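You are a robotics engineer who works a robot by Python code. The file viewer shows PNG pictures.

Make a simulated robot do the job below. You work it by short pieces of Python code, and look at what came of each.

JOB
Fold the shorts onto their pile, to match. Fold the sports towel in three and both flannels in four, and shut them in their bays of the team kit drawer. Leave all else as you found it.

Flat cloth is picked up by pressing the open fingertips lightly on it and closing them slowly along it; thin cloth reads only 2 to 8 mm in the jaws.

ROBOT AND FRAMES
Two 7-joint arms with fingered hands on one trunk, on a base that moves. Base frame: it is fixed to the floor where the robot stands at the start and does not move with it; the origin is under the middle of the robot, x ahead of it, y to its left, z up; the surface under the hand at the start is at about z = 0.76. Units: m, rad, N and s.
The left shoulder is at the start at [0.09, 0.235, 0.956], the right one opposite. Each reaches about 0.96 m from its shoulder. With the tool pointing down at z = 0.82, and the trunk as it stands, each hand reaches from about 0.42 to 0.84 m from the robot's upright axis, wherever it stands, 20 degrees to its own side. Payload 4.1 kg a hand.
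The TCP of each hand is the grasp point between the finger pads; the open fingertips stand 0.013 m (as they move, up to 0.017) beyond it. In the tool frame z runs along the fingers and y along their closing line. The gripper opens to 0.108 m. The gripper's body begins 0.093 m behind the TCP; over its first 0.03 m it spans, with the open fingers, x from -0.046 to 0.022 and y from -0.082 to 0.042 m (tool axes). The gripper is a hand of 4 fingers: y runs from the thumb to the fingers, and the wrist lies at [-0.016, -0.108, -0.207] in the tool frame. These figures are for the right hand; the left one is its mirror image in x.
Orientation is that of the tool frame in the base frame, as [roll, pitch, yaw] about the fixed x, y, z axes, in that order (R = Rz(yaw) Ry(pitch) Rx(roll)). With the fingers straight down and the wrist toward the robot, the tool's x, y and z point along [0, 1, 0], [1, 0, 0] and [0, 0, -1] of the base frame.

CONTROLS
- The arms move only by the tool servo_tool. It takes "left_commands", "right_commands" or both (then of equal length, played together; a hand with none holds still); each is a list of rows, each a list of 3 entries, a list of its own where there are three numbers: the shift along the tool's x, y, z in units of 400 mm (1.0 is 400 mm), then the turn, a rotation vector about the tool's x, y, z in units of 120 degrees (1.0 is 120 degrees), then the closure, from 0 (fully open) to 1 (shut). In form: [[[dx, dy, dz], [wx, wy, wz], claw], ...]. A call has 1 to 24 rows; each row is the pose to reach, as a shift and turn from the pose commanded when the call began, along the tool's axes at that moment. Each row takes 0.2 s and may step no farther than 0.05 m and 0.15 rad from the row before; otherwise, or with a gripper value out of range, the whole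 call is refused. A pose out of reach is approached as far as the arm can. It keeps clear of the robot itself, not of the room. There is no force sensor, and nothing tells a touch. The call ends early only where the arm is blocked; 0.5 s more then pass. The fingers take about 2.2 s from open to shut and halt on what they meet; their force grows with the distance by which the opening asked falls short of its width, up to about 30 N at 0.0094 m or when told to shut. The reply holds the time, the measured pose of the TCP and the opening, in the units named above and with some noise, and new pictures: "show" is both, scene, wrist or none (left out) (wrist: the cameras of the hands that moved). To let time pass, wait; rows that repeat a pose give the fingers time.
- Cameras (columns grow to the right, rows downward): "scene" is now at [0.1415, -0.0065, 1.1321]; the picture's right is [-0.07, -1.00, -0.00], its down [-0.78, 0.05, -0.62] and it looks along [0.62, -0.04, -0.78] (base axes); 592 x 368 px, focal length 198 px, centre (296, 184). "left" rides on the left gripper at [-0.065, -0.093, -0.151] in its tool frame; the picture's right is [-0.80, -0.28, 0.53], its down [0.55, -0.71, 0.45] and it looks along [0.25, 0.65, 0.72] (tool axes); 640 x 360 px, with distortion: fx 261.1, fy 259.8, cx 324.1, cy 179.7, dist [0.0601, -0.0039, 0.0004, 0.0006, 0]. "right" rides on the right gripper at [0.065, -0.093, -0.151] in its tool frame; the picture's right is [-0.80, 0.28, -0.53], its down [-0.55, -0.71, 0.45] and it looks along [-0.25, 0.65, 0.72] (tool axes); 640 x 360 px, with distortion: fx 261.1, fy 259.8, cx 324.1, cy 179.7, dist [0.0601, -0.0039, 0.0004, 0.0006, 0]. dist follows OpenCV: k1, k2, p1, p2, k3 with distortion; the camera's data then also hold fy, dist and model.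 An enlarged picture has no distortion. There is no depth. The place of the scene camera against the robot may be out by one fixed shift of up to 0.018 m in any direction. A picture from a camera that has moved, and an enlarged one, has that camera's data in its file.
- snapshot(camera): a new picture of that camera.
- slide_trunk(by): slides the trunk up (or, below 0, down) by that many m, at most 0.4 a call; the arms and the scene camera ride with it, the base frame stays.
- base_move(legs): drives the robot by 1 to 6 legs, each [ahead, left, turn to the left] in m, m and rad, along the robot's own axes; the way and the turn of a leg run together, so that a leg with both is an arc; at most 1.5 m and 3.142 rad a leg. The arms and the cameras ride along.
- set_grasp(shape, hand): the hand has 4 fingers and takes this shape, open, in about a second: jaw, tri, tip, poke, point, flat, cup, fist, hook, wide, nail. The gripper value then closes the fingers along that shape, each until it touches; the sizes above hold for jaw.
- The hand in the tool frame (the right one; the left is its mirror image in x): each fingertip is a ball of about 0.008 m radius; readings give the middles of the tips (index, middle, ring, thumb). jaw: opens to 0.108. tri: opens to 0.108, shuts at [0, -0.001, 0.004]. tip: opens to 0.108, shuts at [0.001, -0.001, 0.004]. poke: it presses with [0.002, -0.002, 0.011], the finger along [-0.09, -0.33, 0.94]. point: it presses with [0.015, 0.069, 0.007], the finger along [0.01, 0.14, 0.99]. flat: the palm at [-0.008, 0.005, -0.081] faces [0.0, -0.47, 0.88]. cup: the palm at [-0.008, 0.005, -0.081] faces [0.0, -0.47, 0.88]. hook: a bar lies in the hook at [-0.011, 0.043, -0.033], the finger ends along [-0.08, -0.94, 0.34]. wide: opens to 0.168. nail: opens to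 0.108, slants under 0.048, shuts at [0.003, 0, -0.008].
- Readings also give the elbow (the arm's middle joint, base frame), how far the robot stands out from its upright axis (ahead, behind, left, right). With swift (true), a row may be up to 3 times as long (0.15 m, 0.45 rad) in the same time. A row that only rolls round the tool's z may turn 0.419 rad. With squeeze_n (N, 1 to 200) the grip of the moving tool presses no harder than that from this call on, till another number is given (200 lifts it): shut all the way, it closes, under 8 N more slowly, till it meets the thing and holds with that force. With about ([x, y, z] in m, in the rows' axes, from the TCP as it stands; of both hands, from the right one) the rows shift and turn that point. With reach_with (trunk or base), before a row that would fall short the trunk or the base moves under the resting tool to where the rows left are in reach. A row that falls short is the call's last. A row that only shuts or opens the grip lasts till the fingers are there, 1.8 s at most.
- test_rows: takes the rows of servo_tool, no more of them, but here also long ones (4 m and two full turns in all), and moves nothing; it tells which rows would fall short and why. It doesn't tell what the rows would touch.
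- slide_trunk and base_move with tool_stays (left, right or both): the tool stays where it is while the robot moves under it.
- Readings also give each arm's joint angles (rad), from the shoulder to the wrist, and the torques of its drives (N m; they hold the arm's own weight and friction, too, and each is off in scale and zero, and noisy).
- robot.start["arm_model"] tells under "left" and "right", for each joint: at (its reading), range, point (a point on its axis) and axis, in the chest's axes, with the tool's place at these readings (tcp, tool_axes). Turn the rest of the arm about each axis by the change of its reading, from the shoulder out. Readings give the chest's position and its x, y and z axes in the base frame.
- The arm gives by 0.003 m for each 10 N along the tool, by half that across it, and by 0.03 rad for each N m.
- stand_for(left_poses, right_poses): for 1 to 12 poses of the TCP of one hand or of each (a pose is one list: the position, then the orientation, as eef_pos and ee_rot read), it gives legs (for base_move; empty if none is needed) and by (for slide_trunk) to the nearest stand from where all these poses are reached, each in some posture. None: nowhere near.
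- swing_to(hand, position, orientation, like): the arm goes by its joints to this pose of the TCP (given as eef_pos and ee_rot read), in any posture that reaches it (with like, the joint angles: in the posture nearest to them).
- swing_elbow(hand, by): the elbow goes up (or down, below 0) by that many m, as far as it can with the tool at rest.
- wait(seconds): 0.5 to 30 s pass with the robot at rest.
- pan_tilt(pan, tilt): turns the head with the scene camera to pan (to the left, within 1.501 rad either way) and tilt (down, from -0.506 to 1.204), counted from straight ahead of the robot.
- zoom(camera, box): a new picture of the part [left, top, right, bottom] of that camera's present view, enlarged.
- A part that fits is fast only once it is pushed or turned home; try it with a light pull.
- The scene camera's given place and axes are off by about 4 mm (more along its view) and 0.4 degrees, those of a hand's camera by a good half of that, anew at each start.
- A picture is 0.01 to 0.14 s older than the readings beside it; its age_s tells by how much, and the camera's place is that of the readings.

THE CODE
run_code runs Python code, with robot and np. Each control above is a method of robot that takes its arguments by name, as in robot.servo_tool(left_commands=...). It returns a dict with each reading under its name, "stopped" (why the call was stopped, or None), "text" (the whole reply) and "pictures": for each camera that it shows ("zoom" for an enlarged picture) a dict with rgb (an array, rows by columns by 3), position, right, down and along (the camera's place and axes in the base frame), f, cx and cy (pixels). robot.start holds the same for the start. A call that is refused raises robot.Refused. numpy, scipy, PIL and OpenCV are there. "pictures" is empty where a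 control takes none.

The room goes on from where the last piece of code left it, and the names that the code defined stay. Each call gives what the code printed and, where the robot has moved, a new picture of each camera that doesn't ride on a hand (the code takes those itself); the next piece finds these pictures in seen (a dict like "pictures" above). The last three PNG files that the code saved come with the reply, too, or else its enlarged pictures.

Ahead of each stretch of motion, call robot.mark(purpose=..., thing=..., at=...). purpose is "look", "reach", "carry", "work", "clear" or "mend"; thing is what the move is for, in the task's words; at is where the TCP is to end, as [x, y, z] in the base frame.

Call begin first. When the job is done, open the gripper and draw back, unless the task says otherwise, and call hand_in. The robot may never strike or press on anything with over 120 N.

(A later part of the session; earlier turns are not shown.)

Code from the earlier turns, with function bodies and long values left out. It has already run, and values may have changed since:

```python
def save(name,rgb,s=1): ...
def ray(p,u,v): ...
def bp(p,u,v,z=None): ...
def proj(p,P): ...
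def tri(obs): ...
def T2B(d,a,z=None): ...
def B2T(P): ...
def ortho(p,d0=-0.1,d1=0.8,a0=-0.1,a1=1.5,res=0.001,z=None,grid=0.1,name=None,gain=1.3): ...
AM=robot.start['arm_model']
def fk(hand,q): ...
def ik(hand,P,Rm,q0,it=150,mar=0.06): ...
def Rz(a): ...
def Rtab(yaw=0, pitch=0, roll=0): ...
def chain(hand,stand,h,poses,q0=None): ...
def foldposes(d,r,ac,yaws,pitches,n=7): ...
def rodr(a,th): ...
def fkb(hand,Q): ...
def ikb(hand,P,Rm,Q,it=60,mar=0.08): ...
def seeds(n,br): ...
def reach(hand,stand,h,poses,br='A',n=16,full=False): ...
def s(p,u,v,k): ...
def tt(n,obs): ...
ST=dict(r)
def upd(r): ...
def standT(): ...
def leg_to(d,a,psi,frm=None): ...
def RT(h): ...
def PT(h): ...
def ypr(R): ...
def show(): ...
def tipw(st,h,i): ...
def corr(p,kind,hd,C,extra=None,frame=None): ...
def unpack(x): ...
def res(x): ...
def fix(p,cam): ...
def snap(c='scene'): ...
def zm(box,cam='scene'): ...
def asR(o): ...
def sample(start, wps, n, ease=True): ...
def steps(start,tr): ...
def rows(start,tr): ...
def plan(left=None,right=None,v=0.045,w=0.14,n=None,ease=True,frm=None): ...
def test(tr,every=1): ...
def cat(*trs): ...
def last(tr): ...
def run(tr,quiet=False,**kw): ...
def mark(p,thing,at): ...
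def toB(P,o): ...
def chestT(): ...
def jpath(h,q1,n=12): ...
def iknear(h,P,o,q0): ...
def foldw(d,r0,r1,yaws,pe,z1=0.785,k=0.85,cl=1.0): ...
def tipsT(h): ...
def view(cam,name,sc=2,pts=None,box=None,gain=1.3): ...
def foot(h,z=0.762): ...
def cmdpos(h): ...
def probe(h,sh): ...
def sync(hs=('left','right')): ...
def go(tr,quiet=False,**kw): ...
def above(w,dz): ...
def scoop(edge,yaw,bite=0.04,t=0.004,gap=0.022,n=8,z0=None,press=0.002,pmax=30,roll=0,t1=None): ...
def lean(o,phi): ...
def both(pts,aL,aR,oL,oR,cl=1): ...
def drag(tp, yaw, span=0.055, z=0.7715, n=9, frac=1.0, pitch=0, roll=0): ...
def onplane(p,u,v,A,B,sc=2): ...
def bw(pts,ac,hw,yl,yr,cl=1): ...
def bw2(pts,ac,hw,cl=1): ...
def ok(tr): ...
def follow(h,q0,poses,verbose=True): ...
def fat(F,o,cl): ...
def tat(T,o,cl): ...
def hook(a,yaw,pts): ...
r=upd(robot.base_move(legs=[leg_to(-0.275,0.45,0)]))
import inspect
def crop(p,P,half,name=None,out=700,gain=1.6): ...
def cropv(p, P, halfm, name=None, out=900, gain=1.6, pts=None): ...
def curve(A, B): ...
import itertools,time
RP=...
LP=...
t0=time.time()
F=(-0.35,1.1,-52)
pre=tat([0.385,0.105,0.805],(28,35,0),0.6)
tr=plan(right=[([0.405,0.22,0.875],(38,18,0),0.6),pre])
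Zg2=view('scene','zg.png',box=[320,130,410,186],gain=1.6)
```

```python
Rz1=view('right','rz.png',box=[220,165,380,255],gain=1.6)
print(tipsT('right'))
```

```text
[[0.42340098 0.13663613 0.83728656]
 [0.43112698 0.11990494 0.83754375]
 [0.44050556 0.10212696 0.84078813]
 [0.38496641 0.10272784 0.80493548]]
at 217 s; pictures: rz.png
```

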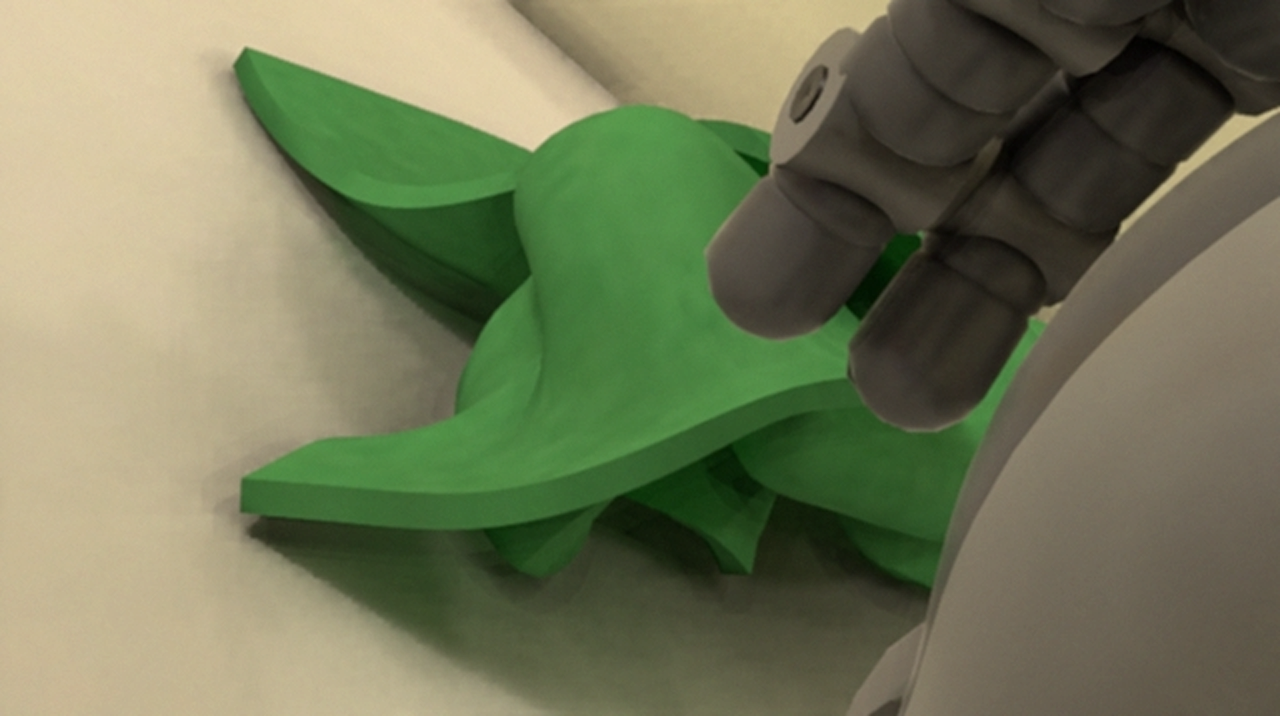

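```python
tt('G2top',[s(Rz1,243,479,2),s(Zg2,525,524,2)])
tt('G1top',[s(Rz1,246,47,2),s(Zg2,229,320,2)])
tt('index',[s(Rz1,772,272,2),s(Zg2,722,422,2)])
eR=[s(Rz1,*x,2) for x in [(243,479),(330,488),(430,492),(500,490),(600,466),(700,425),(780,388),(848,377)]]
eS=[s(Zg2,*x,2) for x in [(525,524),(565,502),(600,478),(630,445),(655,410),(675,365),(686,320),(683,285)]]
E=curve(eR,eS)
print('left edge');tt('k',[s(Rz1,322,438,2),s(Zg2,502,474,2)])
for u,v in [(535,577),(740,574)]: print(np.round(B2T(bp(*s(Rz1,u,v,2),z=0.757)),3))
```

```text
G2top [0.4459 0.1769 0.7657] [[np.float64(-0.7), np.float64(0.2)], [np.float64(0.1), np.float64(-0.3)]]
G1top [0.5464 0.2622 0.7636] [[np.float64(-3.5), np.float64(0.9)], [np.float64(0.9), np.float64(-1.5)]]
index [0.426  0.1374 0.8357] [[np.float64(-1.3), np.float64(0.2)], [np.float64(0.3), np.float64(-0.3)]]
[0.4456 0.1765 0.7663] 0.9 1
[0.4475 0.1677 0.7724] 0.5 16
[0.4503 0.1584 0.7797] 0.6 34
[0.4535 0.1526 0.7845] 0.4 46
[0.458  0.1458 0.7934] 0.6 63
[0.4631 0.1403 0.804 ] 0.4 82
[0.4696 0.1366 0.812 ] 0.3 96
[0.4794 0.1324 0.8155] 0.3 109
left edge
k [0.4694 0.1799 0.7642] [[np.float64(0.6), np.float64(-0.2)], [np.float64(-0.1), np.float64(0.2)]]
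[0.496 0.152 0.757]
[0.545 0.135 0.757]
at 217 s; pictures: none, as the robot has not moved
```

```python
W=[tat([0.415,0.122,0.780],(35,47,0),0.35)+(0.45,),
   tat([0.440,0.143,0.7720],(35,52,0),0.25)+(0.65,),
   tat([0.467,0.162,0.7720],(33,53,0),0.25)+(0.9,),
   tat([0.466,0.166,0.790],(26,57,0),0.35)+(1.15,),
   tat([0.463,0.169,0.802],(18,60,0),0.5)+(1.35,)]
tr=plan(right=W,n=13)
go(tr)
print(tipsT('right'))
Rz1=view('right','rz.png',box=[200,150,400,320],gain=1.6)
Zg2=view('scene','zg.png',box=[320,130,410,186],gain=1.6)
```

```text
13 rows; err mm {'right': ([0.6, 0.1, 0.1], 0.3)}
t 220.2 stand [-0.271  0.451  0.08 ] chest z 1.2452
left [0.462  0.6716 0.879 ] [-44.3   5.3  -0. ] w 0.0432 q [ 0.84  0.89 -0.95  1.58  1.2  -0.77 -0.01] tq [22.1  9.2 10.   2.7 -0.7  1.1 -0. ]
right [0.4777 0.1737 0.8339] [18.5 59.8 -0.5] w 0.0532 q [ 0.22  0.3   0.05  1.48  1.86 -0.33 -1.53] tq [17.2  6.2  3.6  9.9  0.6 -0.   0.2]
[[0.4939119  0.18718544 0.85973463]
 [0.49990704 0.17095237 0.86173349]
 [0.50193449 0.15257022 0.86088125]
 [0.46562292 0.16561281 0.80308072]]
at 220 s; pictures: scene, rz.png, zg.png
```

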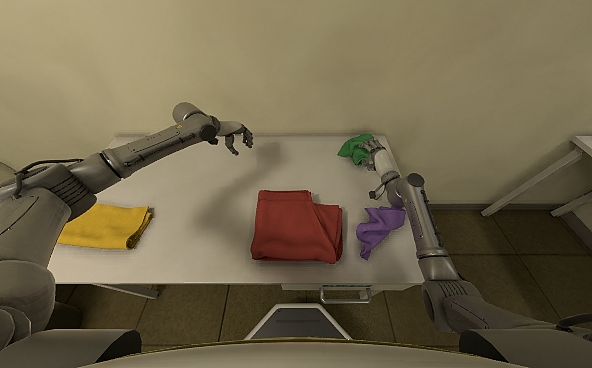

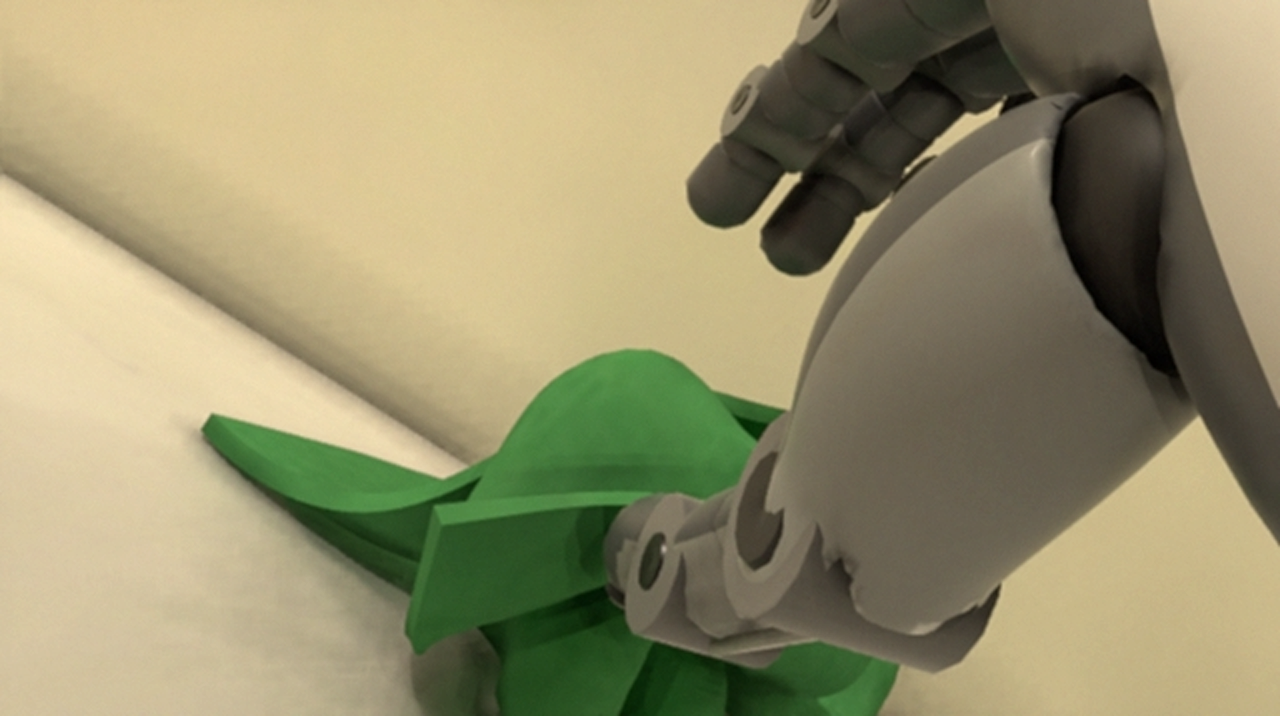

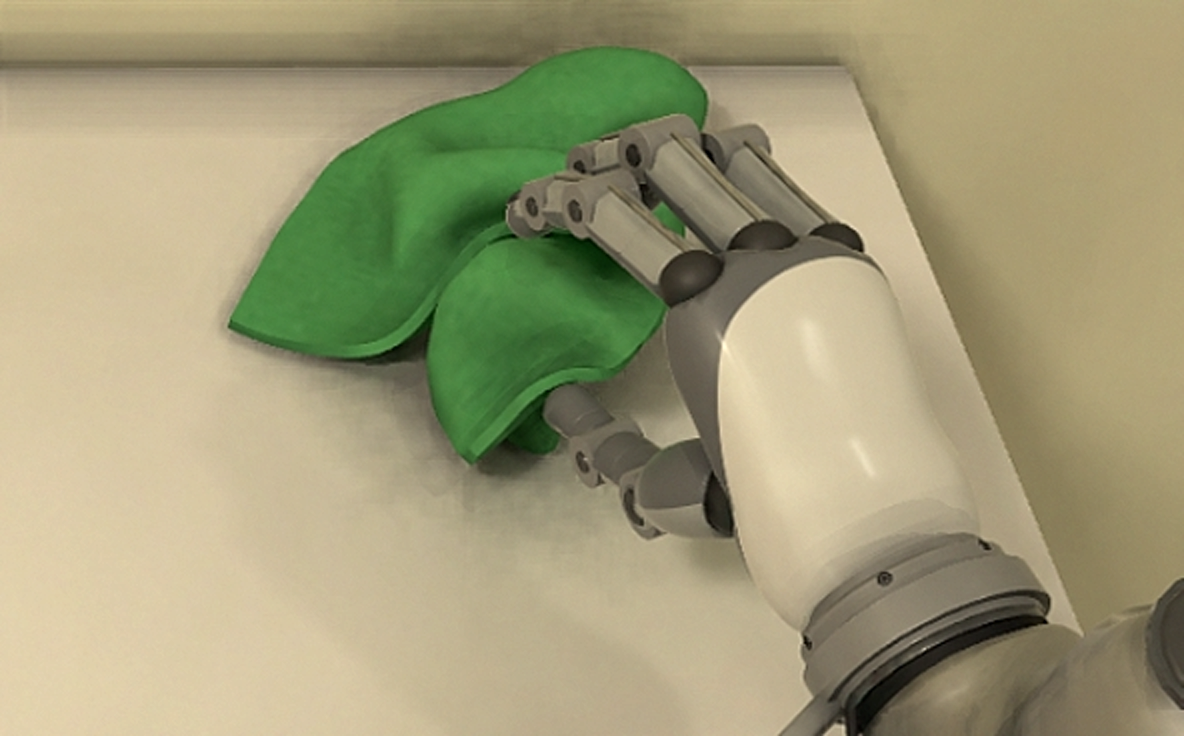

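```python
tt('tip',[s(Rz1,436,505,2),s(Zg2,464,458,2)])
tt('thumb',[s(Rz1,652,545,2),s(Zg2,570,408,2)])
eR=[s(Rz1,*x,2) for x in [(436,505),(500,498),(560,494),(640,492)]]
eS=[s(Zg2,*x,2) for x in [(464,458),(490,425),(520,394),(545,376),(570,367),(605,370),(640,340)]]
E=curve(eR,eS)
eR=[s(Rz1,*x,2) for x in [(436,505),(420,570),(405,632)]]
eS=[s(Zg2,*x,2) for x in [(464,458),(445,430),(432,395),(428,350),(435,310)]]
E=curve(eR,eS)
```

```text
tip [0.452  0.2003 0.7938] [[np.float64(-11.5), np.float64(0.4)], [np.float64(4.3), np.float64(-2.4)]]
thumb [0.462  0.169  0.8045] [[np.float64(-1.0), np.float64(-0.2)], [np.float64(0.5), np.float64(-0.2)]]
[0.4565 0.1982 0.7946] 0.1 10
[0.4633 0.1913 0.7988] 0.5 25
[0.4692 0.1843 0.8028] 0.1 39
[0.4735 0.1738 0.8088] 0.1 66
[0.5055 0.2035 0.7844] 0.2 57
[0.5082 0.2    0.7729] 0.1 49
[0.5114 0.1965 0.7618] 0.1 42
at 220 s; pictures: none, as the robot has not moved
```

```python
W=[tat([0.463,0.174,0.790],(15,54,0),0.62)+(0.45,),
   tat([0.474,0.181,0.785],(12,50,0),0.76)+(1.0,)]
tr=plan(right=W,n=5)
go(tr)
print(tipsT('right'))
Rz1=view('right','rz.png',box=[200,150,400,320],gain=1.6)
Zg2=view('scene','zg.png',box=[320,130,410,186],gain=1.6)
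```

```text
5 rows; err mm {'right': ([-1.2, 0.1, -0.7], 0.4)}
t 221.9 stand [-0.271  0.45   0.08 ] chest z 1.2455
left [0.462  0.6713 0.879 ] [-44.3   5.3  -0. ] w 0.0432 q [ 0.84  0.89 -0.95  1.58  1.2  -0.77 -0.01] tq [21.5  9.9 10.3  3.7 -0.7  1.  -0.1]
right [0.4837 0.1834 0.8023] [11.4 50.   0.4] w 0.03 q [ 0.39  0.7  -0.62  1.5   2.19  0.33 -1.36] tq [19.  10.6  6.9  7.3 -0.4  0.2  0.2]
[[0.49686512 0.19447877 0.815084  ]
 [0.50191712 0.17662464 0.81675946]
 [0.50051157 0.15836203 0.81702672]
 [0.4741876  0.18163724 0.78782735]]
at 223 s; pictures: scene, rz.png, zg.png
```

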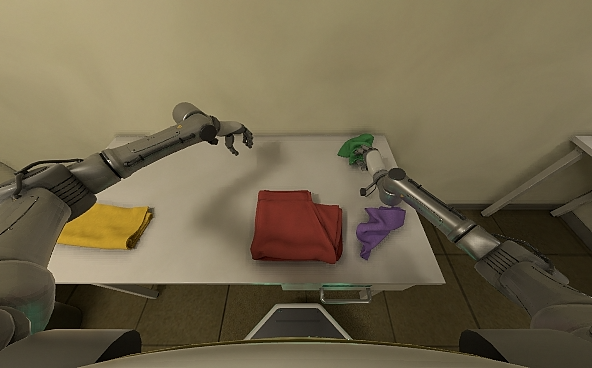

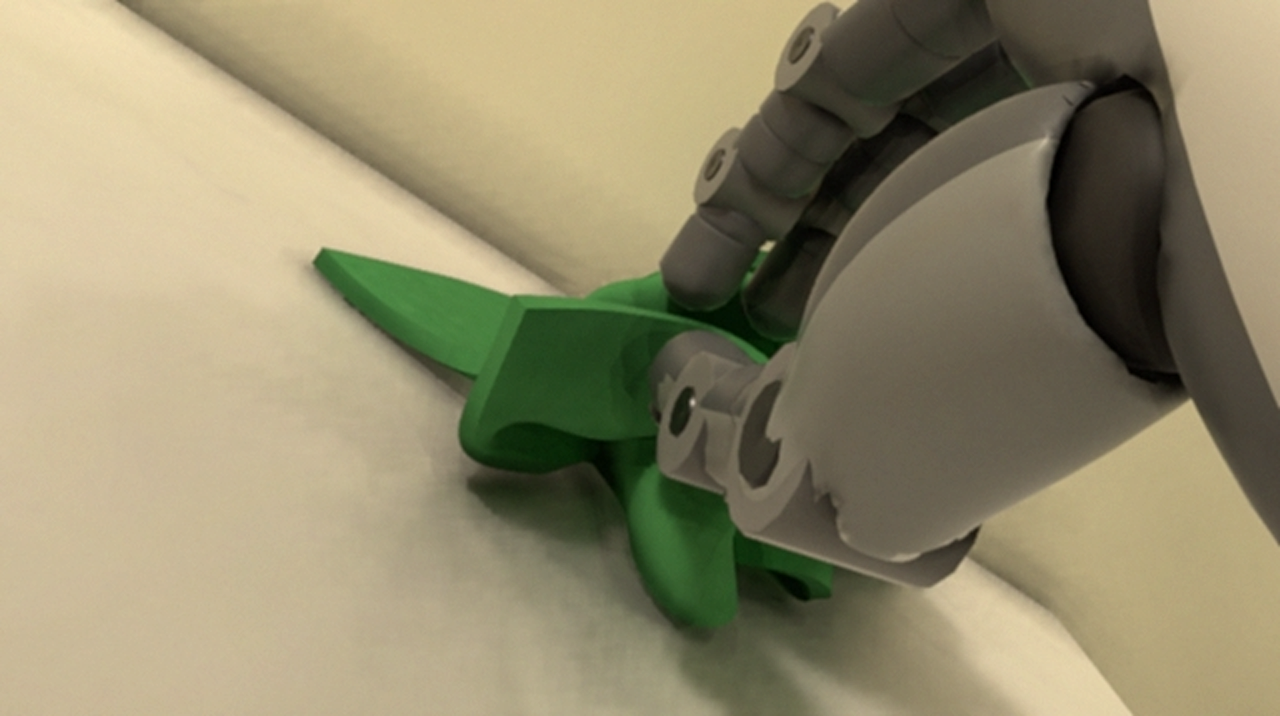

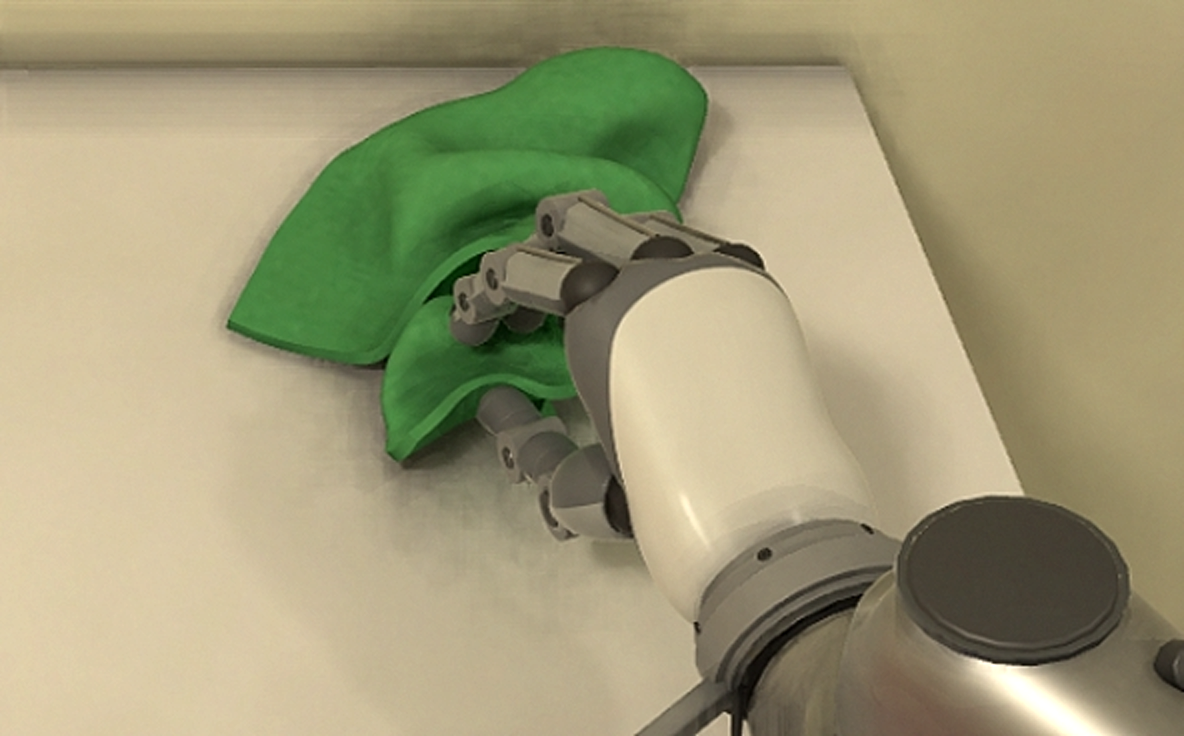

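```python
W=[tat([0.466,0.183,0.782],(11,40,0),0.74)+(0.5,),
   tat([0.464,0.187,0.774],(10,27,0),0.74)+(1.0,)]
tr=plan(right=W,n=5)
go(tr)
print(tipsT('right'))
Rz1=view('right','rz.png',box=[200,150,400,320],gain=1.6)
Zg2=view('scene','zg.png',box=[320,130,410,186],gain=1.6)
```

```text
5 rows; err mm {'right': ([-1.8, 0.7, -0.2], 0.1)}
t 224.8 stand [-0.271  0.45   0.08 ] chest z 1.2437
left [0.461  0.6712 0.8796] [-44.3   5.3  -0. ] w 0.0432 q [ 0.84  0.89 -0.94  1.59  1.2  -0.77 -0.  ] tq [21.1 10.9 10.5  3.3 -0.5  1.   0. ]
right [0.4802 0.1909 0.7865] [10.1 27.   0. ] w 0.029 q [ 1.26  0.85 -1.93  1.5   2.86  0.7  -0.88] tq [24.5  9.   6.9  0.4 -0.7  0.7  0.2]
[[0.49931252 0.2018926  0.79209999]
 [0.50370869 0.18500084 0.79336178]
 [0.50465114 0.16729318 0.79607481]
 [0.46308669 0.18662935 0.77394477]]
at 225 s; pictures: scene, rz.png, zg.png
```

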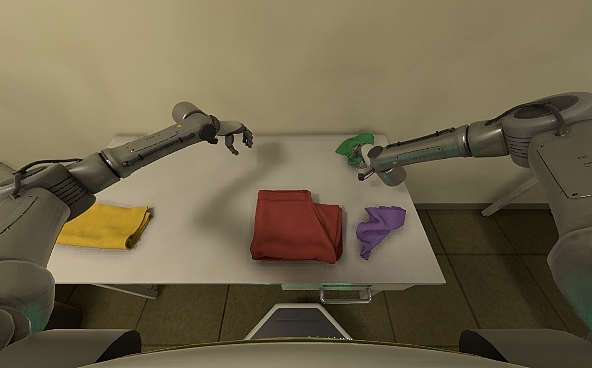

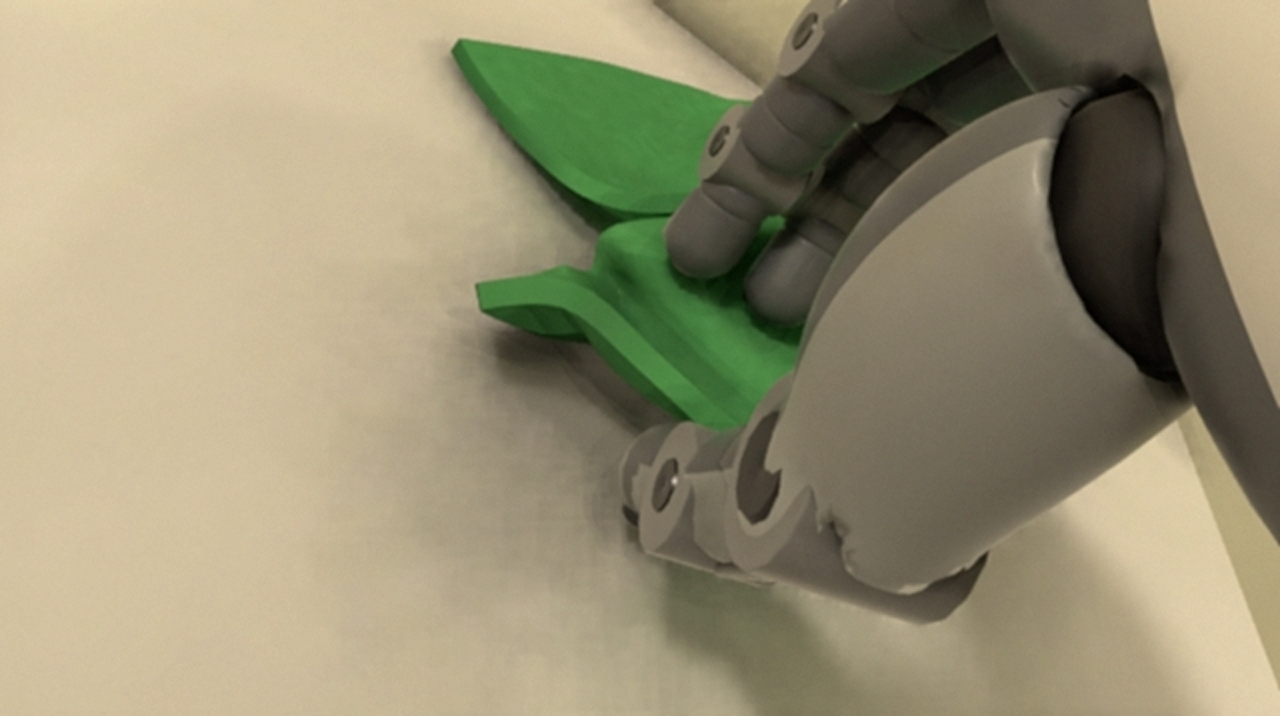

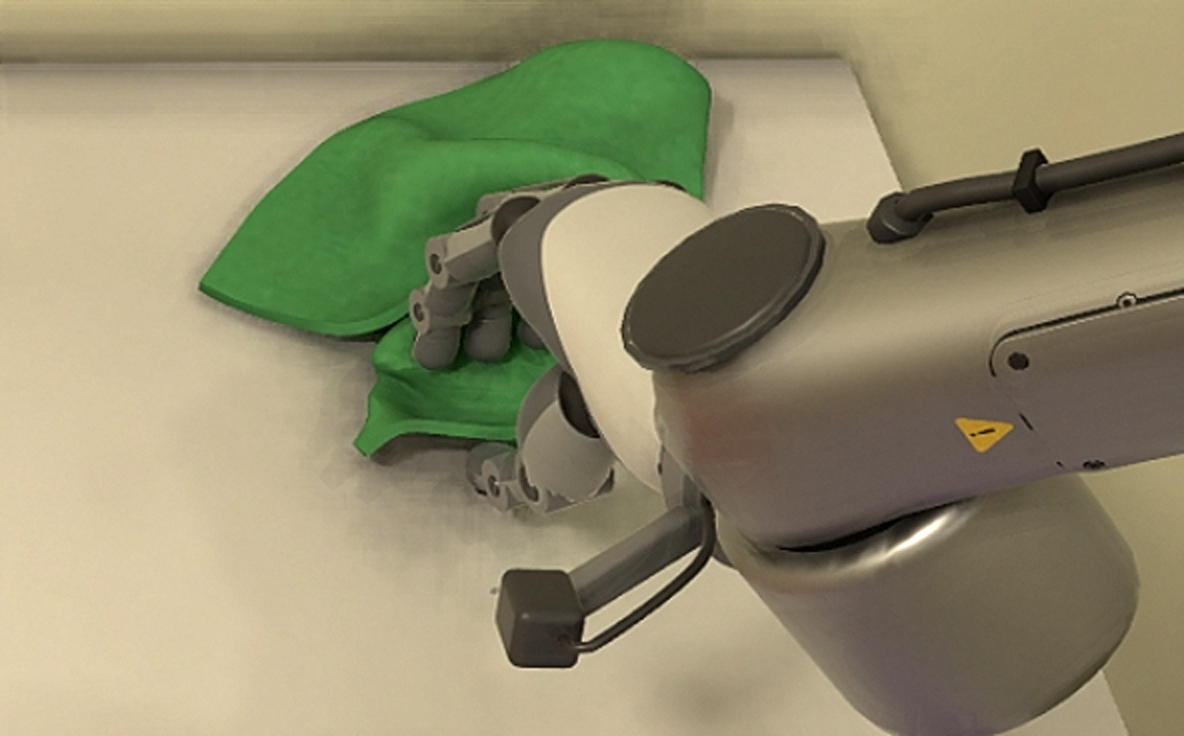

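```python
tt('tip',[s(Rz1,477,285,2),s(Zg2,354,444,2)])
tt('kink',[s(Rz1,572,283,2),s(Zg2,396,420,2)])
tt('thumb',[s(Rz1,660,470,2),s(Zg2,492,470,2)])
tt('index',[s(Rz1,704,240,2),s(Zg2,435,345,2)])
tt('middle',[s(Rz1,783,287,2),s(Zg2,487,340,2)])
eR=[s(Rz1,*x,2) for x in [(600,303),(650,350),(700,396),(735,425)]]
eS=[s(Zg2,*x,2) for x in [(396,420),(440,422),(480,426),(518,430),(560,434)]]
E=curve(eR,eS)
print(ST['right_elbow'],B2T(np.array(ST['right_elbow'])))
```

```text
tip [0.4753 0.2305 0.7724] [[np.float64(-4.4), np.float64(0.9)], [np.float64(1.5), np.float64(-1.6)]]
kink [0.4748 0.2188 0.7841] [[np.float64(-3.9), np.float64(0.1)], [np.float64(1.6), np.float64(-1.2)]]
thumb [0.4502 0.1929 0.7849] [[np.float64(1.2), np.float64(0.1)], [np.float64(-0.4), np.float64(0.2)]]
index [0.5014 0.2033 0.7918] [[np.float64(-1.9), np.float64(-0.5)], [np.float64(1.1), np.float64(-0.4)]]
middle [0.5006 0.1868 0.7945] [[np.float64(-1.2), np.float64(-0.6)], [np.float64(0.8), np.float64(-0.2)]]
[0.4686 0.2131 0.789 ] 0.4 12
[0.4687 0.2024 0.7876] 0.2 27
[0.4678 0.1919 0.787 ] 0.2 43
[0.4656 0.1852 0.7881] 0.7 55
[0.4856, -0.3356, 1.2026] [0.14552335 0.01336387 1.2026    ]
at 225 s; pictures: none, as the robot has not moved
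```

```python
W=[tat([0.463,0.198,0.7745],(10,28,0),0.84)+(0.4,),
   tat([0.466,0.202,0.7740],(10,26,0),0.94)+(0.75,),
   tat([0.468,0.202,0.7745],(10,26,0),1.0)+(1.0,)]
tr=plan(right=W,n=5,ease=False);tr['right']+= [tr['right'][-1]]*2
go(tr)
print(tipsT('right'))
Rz1=view('right','rz.png',box=[200,150,400,320],gain=1.6)
Zg2=view('scene','zg.png',box=[320,130,410,186],gain=1.6)
```

```text
7 rows; err mm {'right': ([1.2, 0.1, 0.9], 0.4)}
t 226.8 stand [-0.271  0.451  0.08 ] chest z 1.2429
left [0.4605 0.6718 0.8793] [-44.3   5.3  -0. ] w 0.0432 q [ 0.85  0.89 -0.94  1.59  1.2  -0.77 -0.  ] tq [20.9  9.5 10.6  3.1 -0.7  1.   0. ]
right [0.475  0.2031 0.7816] [10.2 26.3  0.1] w 0.0102 q [ 1.43  0.71 -2.25  1.51  2.86  0.81 -0.59] tq [25.5  6.8  4.4 -0.7 -0.4  0.6  0.2]
[[0.48474508 0.21138736 0.78317156]
 [0.48778662 0.19455913 0.78404888]
 [0.4901702  0.17811947 0.7856446 ]
 [0.47034907 0.20421873 0.78032276]]
at 227 s; pictures: scene, rz.png, zg.png
```

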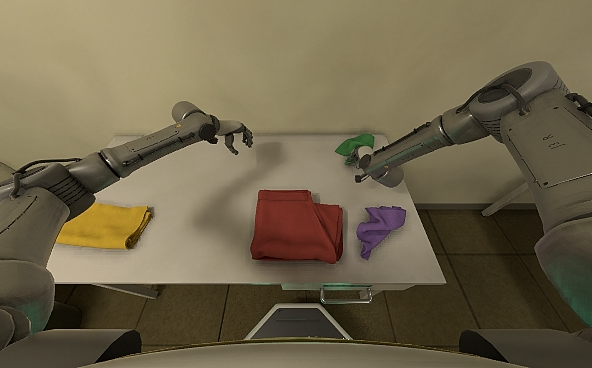

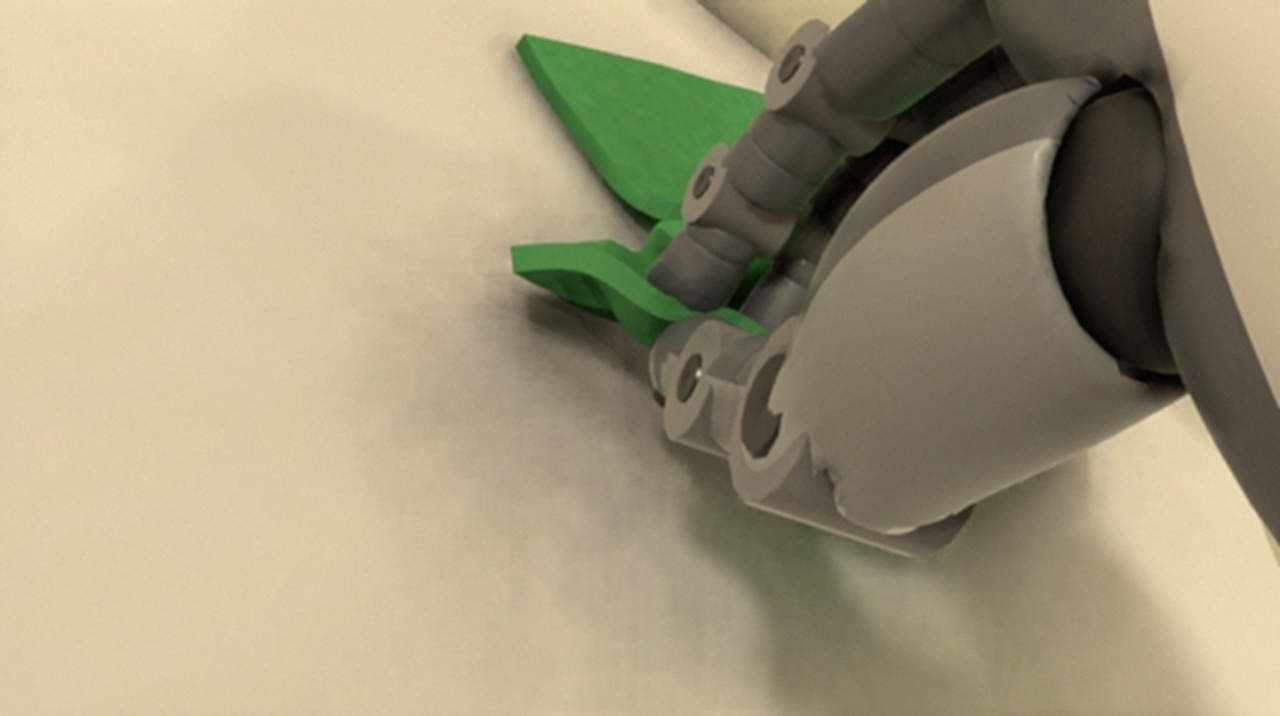

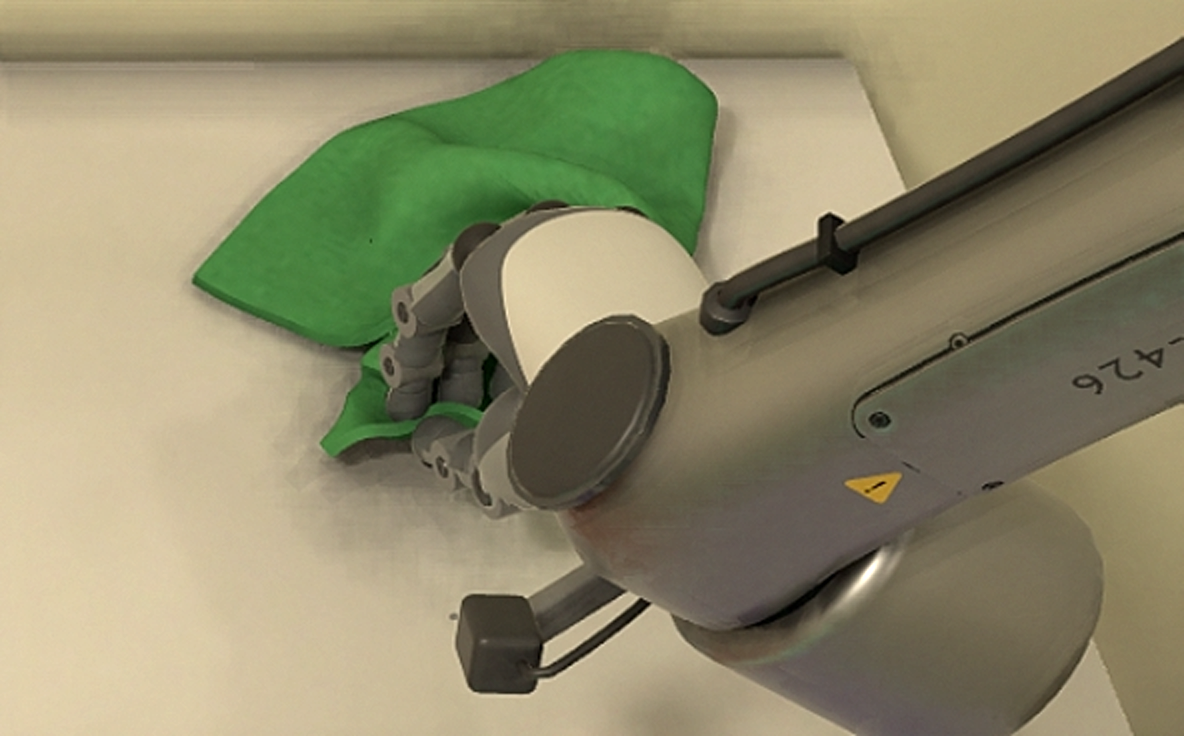

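```python
mark('carry','green flannel',[0.12,0.80,1.25])
upd(robot.slide_trunk(by=0.11));sync()
show()
Rz1=view('right','rz.png',gain=1.4)
Zg2=view('scene','zg.png',box=[290,110,440,203],gain=1.6)
```

```text
t 228.7 stand [-0.271  0.451  0.08 ] chest z 1.3558
left [0.4623 0.6723 0.9891] [-44.3   5.3  -0.1] w 0.0432 q [ 0.84  0.89 -0.94  1.58  1.2  -0.77 -0.01] tq [21.1 10.5 10.6  4.1 -0.8  1.  -0. ]
right [0.4755 0.2041 0.8893] [10.1 26.2  0.2] w 0.0051 q [ 1.42  0.7  -2.26  1.5   2.86  0.82 -0.57] tq [26.7  7.9  4.8 -0.6 -0.5  1.1  0.2]
at 229 s; pictures: scene, rz.png, zg.png
```

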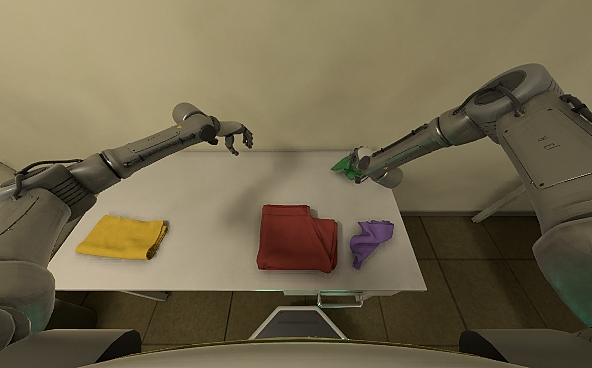

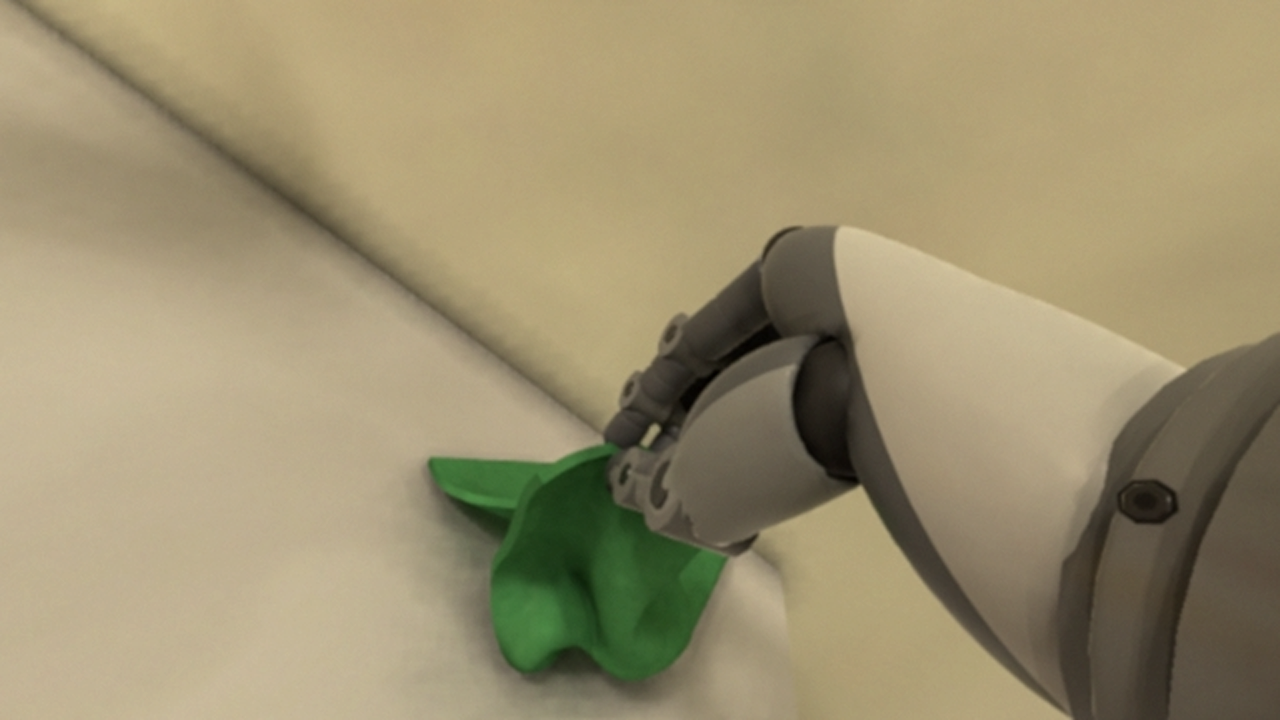

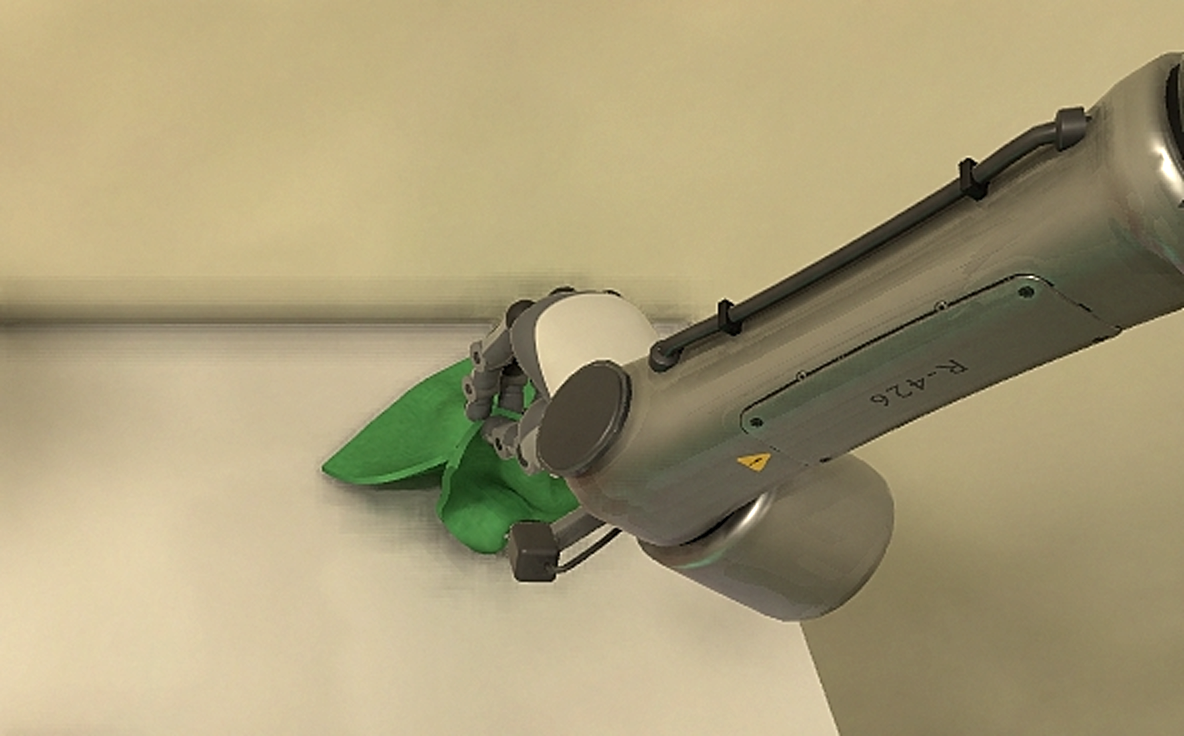

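```python
rg=np.array(AM['right']['range'])
def best(hand,P,o,stand=None,h=None,br='A',n=40):
    stand=standT() if stand is None else stand;h=ST['chest position'][2]-0.9431 if h is None else h
    Q,e,pts=reach(hand,stand,h,[(P,asR(o))],br,n=n,full=True);Q,e,pts=Q[0],e[0],pts[0]
    rg=np.array(AM[hand]['range']);c=(((Q-rg.mean(1))/(np.ptp(rg,axis=1)/2))**4).sum(1)+np.where(e<0.002,0,100)
    i=np.argmin(c);return Q[i],e[i],pts[i]
for P,o in [([0.42,0.33,1.24],(0,10,40)),([0.42,0.36,1.24],(0,20,45)),([0.40,0.45,1.26],(0,10,45)),([0.26,0.64,1.30],(-8,0,45)),([0.26,0.64,1.30],(10,10,45))]:
    q,e,pts=best('right',P,o);print(P,o,np.round(q,2),round(e,4),'elbow',np.round(pts[3],2))
    if e<0.002:
        p,pp=jpath('right',q,9);print(np.round(p,2).tolist())
```

```text
[0.42, 0.33, 1.24] (0, 10, 40) [ 0.88  0.99 -0.75  2.04  0.85 -0.88  1.41] 0.0 elbow [ 0.07 -0.06  1.26]
[[0.47, 0.2, 0.89], [0.44, 0.31, 0.9], [0.4, 0.4, 0.94], [0.37, 0.45, 0.99], [0.36, 0.47, 1.04], [0.35, 0.46, 1.08], [0.37, 0.44, 1.13], [0.4, 0.39, 1.18], [0.43, 0.33, 1.24]]
[0.42, 0.36, 1.24] (0, 20, 45) [ 0.73  0.82 -0.62  2.05  0.61 -0.82  1.36] 0.0 elbow [ 0.06 -0.02  1.19]
[[0.47, 0.2, 0.89], [0.43, 0.33, 0.89], [0.39, 0.43, 0.93], [0.35, 0.49, 0.98], [0.33, 0.52, 1.03], [0.33, 0.52, 1.08], [0.35, 0.49, 1.13], [0.39, 0.44, 1.18], [0.43, 0.36, 1.24]]
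[0.4, 0.45, 1.26] (0, 10, 45) [ 0.95  0.74 -0.79  2.06  0.65 -1.03  1.6 ] 0.0 elbow [0.12 0.02 1.23]
[[0.47, 0.2, 0.89], [0.43, 0.34, 0.9], [0.38, 0.44, 0.94], [0.34, 0.51, 0.98], [0.31, 0.54, 1.03], [0.3, 0.55, 1.08], [0.32, 0.54, 1.13], [0.36, 0.51, 1.18], [0.41, 0.45, 1.26]]
[0.26, 0.64, 1.3] (-8, 0, 45) [ 1.33  0.38 -1.07  2.17  0.56 -1.56  2.28] 0.0 elbow [0.19 0.19 1.3 ]
[[0.47, 0.2, 0.89], [0.41, 0.37, 0.9], [0.33, 0.49, 0.94], [0.25, 0.56, 0.98], [0.19, 0.6, 1.02], [0.18, 0.62, 1.06], [0.19, 0.64, 1.11], [0.23, 0.65, 1.19], [0.27, 0.64, 1.3]]
[0.26, 0.64, 1.3] (10, 10, 45) [ 1.22  0.44 -1.02  2.17  0.51 -1.26  1.91] 0.0 elbow [0.18 0.16 1.27]
[[0.47, 0.2, 0.89], [0.42, 0.37, 0.9], [0.34, 0.49, 0.93], [0.27, 0.56, 0.98], [0.21, 0.6, 1.02], [0.19, 0.63, 1.07], [0.2, 0.65, 1.12], [0.23, 0.66, 1.2], [0.27, 0.64, 1.3]]
at 229 s; pictures: none, as the robot has not moved
```

```python
for P,o in [([0.51,0.27,1.24],(0,10,30)),([0.51,0.27,1.26],(0,0,30)),([0.50,0.25,1.26],(-5,5,20)),([0.52,0.30,1.26],(-8,0,35))]:
    q,e,pts=best('right',P,o);print(P,o,np.round(q,2),round(e,4),'elbow',np.round(pts[3],2))
    if e<0.002:
        p,pp=jpath('right',q,9);print(np.round(p,2).tolist())
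```

```text
[0.51, 0.27, 1.24] (0, 10, 30) [ 1.08  0.99 -0.87  1.71  1.03 -0.86  1.13] 0.0 elbow [ 0.1  -0.04  1.31]
[[0.47, 0.2, 0.89], [0.46, 0.3, 0.91], [0.45, 0.37, 0.95], [0.44, 0.41, 1.0], [0.44, 0.42, 1.04], [0.44, 0.41, 1.09], [0.46, 0.39, 1.13], [0.49, 0.34, 1.18], [0.52, 0.27, 1.24]]
[0.51, 0.27, 1.26] (0, 0, 30) [ 1.22  0.98 -0.92  1.6   1.29 -1.    1.06] 0.0 elbow [ 0.12 -0.02  1.35]
[[0.47, 0.2, 0.89], [0.47, 0.29, 0.92], [0.47, 0.36, 0.96], [0.46, 0.4, 1.01], [0.46, 0.41, 1.06], [0.46, 0.4, 1.1], [0.48, 0.38, 1.15], [0.5, 0.33, 1.2], [0.52, 0.27, 1.26]]
[0.5, 0.25, 1.26] (-5, 5, 20) [ 1.25  1.04 -1.01  1.74  1.05 -1.06  1.24] 0.0 elbow [ 0.11 -0.03  1.37]
[[0.47, 0.2, 0.89], [0.47, 0.29, 0.92], [0.45, 0.36, 0.96], [0.44, 0.39, 1.0], [0.43, 0.4, 1.04], [0.44, 0.39, 1.09], [0.45, 0.36, 1.13], [0.48, 0.31, 1.19], [0.51, 0.25, 1.26]]
[0.52, 0.3, 1.26] (-8, 0, 35) [ 1.21  0.94 -0.95  1.64  1.13 -0.96  1.34] 0.0 elbow [ 0.12 -0.01  1.34]
[[0.47, 0.2, 0.89], [0.47, 0.3, 0.92], [0.46, 0.37, 0.96], [0.45, 0.41, 1.01], [0.45, 0.43, 1.05], [0.45, 0.42, 1.1], [0.47, 0.4, 1.15], [0.5, 0.36, 1.2], [0.53, 0.3, 1.26]]
at 229 s; pictures: none, as the robot has not moved
```

```python
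P,o=[0.52,0.30,1.26],(-8,0,35)
q,e,pts=best('right',P,o)
pos,ori=toB(P,o)
r=robot.swing_to(hand='right',position=pos,orientation=ori,like=[float(x) for x in q]);upd(r);print(r['stopped']);sync()
show()
view('right','rz.png',gain=1.4)
Zg2=view('scene','zg.png',box=[200,20,500,206],gain=1.4)
trl=plan(left=[([0.36,0.80,1.04],(-25,5,-30),0.5),([0.25,0.87,1.08],(-8,0,-65),0.4)],right=[([0.44,0.50,1.30],(-8,0,40),1.0),([0.27,0.63,1.31],(-3,5,45),1.0)])
print(len(trl['left']));test(trl)
for h in trl:
    Q,w=follow(h,ST[h+'_joint angles'],trl[h]);print(h,np.round(Q[-1],2),w)
```

```text
Traceback (most recent call last):
  File "code100", line 4, in <module>
    r=robot.swing_to(hand='right',position=pos,orientation=ori,like=[float(x) for x in q]);upd(r);print(r['stopped']);sync()
Refused: it found no way there; nothing moved
at 229 s; pictures: scene
```

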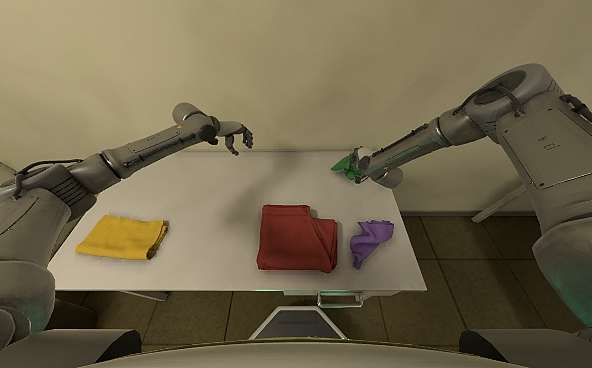

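```python
LW=[([0.36,0.80,1.04],(-25,5,-30),0.5),([0.25,0.87,1.08],(-8,0,-65),0.4)]
for RW in ([([0.49,0.22,1.05],(10,35,10),1.0),([0.50,0.25,1.22],(5,35,25),1.0)],
           [([0.49,0.22,1.05],(5,20,15),1.0),([0.52,0.30,1.26],(-8,0,35),1.0)],
           [([0.49,0.22,1.02],(10,55,5),1.0),([0.50,0.25,1.22],(5,50,25),1.0)]):
    trl=plan(left=LW,right=RW)
    print(len(trl['left']));test(trl)
    for h in trl:
        Q,w=follow(h,ST[h+'_joint angles'],trl[h]);print(h,np.round(Q[-1],2),w)
```

```text
12
12 of 12 rows: every row is in reach
left fingertips at the last pose, as now bent (base frame): [[0.917, 0.403, 1.086], [0.921, 0.41, 1.07], [0.928, 0.419, 1.055], [0.87, 0.436, 1.077]]
right fingertips at the last pose, as now bent (base frame): [[0.913, -0.238, 1.226], [0.911, -0.255, 1.219], [0.906, -0.273, 1.214], [0.9, -0.242, 1.218]]
left [-0.    1.07  0.12  1.67  2.17 -1.09  0.1 ] 2.1419815462991443e-14
right [ 1.9   1.1  -2.16  1.84  2.78  0.52 -0.32] 0.008786081101764645
12
12 of 12 rows: every row is in reach
left fingertips at the last pose, as now bent (base frame): [[0.917, 0.403, 1.086], [0.921, 0.41, 1.07], [0.928, 0.419, 1.055], [0.87, 0.436, 1.077]]
right fingertips at the last pose, as now bent (base frame): [[0.952, -0.202, 1.262], [0.944, -0.215, 1.251], [0.933, -0.229, 1.244], [0.936, -0.202, 1.26]]
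left [-0.    1.07  0.12  1.67  2.17 -1.09  0.1 ] 2.1419815462991443e-14
right [ 2.2   0.77 -2.49  1.57  2.67 -0.05  0.7 ] 0.012122442692148015
12
12 of 12 rows: every row is in reach
left fingertips at the last pose, as now bent (base frame): [[0.917, 0.403, 1.086], [0.921, 0.41, 1.07], [0.928, 0.419, 1.055], [0.87, 0.436, 1.077]]
right fingertips at the last pose, as now bent (base frame): [[0.911, -0.237, 1.228], [0.911, -0.255, 1.222], [0.907, -0.273, 1.217], [0.9, -0.242, 1.217]]
left [-0.    1.07  0.12  1.67  2.17 -1.09  0.1 ] 2.1419815462991443e-14
right [ 1.33  1.23 -1.47  1.89  2.68  0.57 -0.75] 0.004981996688975996
at 229 s; pictures: scene
```

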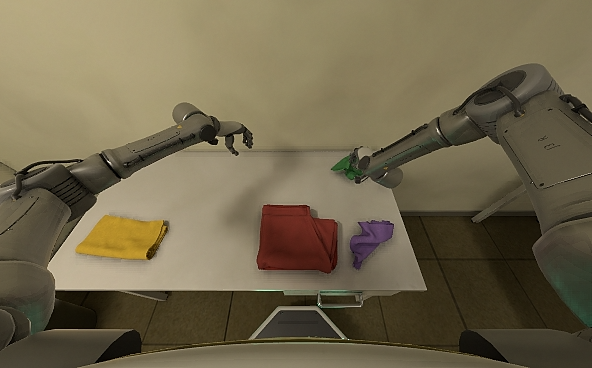

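```python
trl=plan(left=LW,right=[([0.49,0.22,1.05],(5,20,15),1.0),([0.51,0.30,1.26],(-8,0,35),1.0)],n=14)
go(trl)
print(B2T(np.array(ST['right_elbow'])))
view('right','rz.png',gain=1.4)
view('left','lz.png',gain=1.4);
```

```text
14 rows; err mm {'left': ([0.7, 0.9, 0.1], 0.1), 'right': ([-0.6, 0.9, -1.0], 0.1)}
t 232.9 stand [-0.271  0.451  0.08 ] chest z 1.3567
left [0.2507 0.8709 1.0801] [ -7.9  -0.1 -65. ] w 0.0636 q [ 0.04  1.3  -0.15  1.63  2.5  -0.92 -0.12] tq [ 8.7 18.5  9.9  2.8  0.7  0.4 -0.1]
right [0.5094 0.3009 1.259 ] [-8.  -0.  35.1] w 0.0052 q [ 2.23  0.77 -2.51  1.58  2.88 -0.04  0.5 ] tq [26.2  3.4  4.4 -5.2 -0.7  1.1  0.2]
[0.109073   0.12860857 1.6248    ]
at 235 s; pictures: scene, rz.png, lz.png
```

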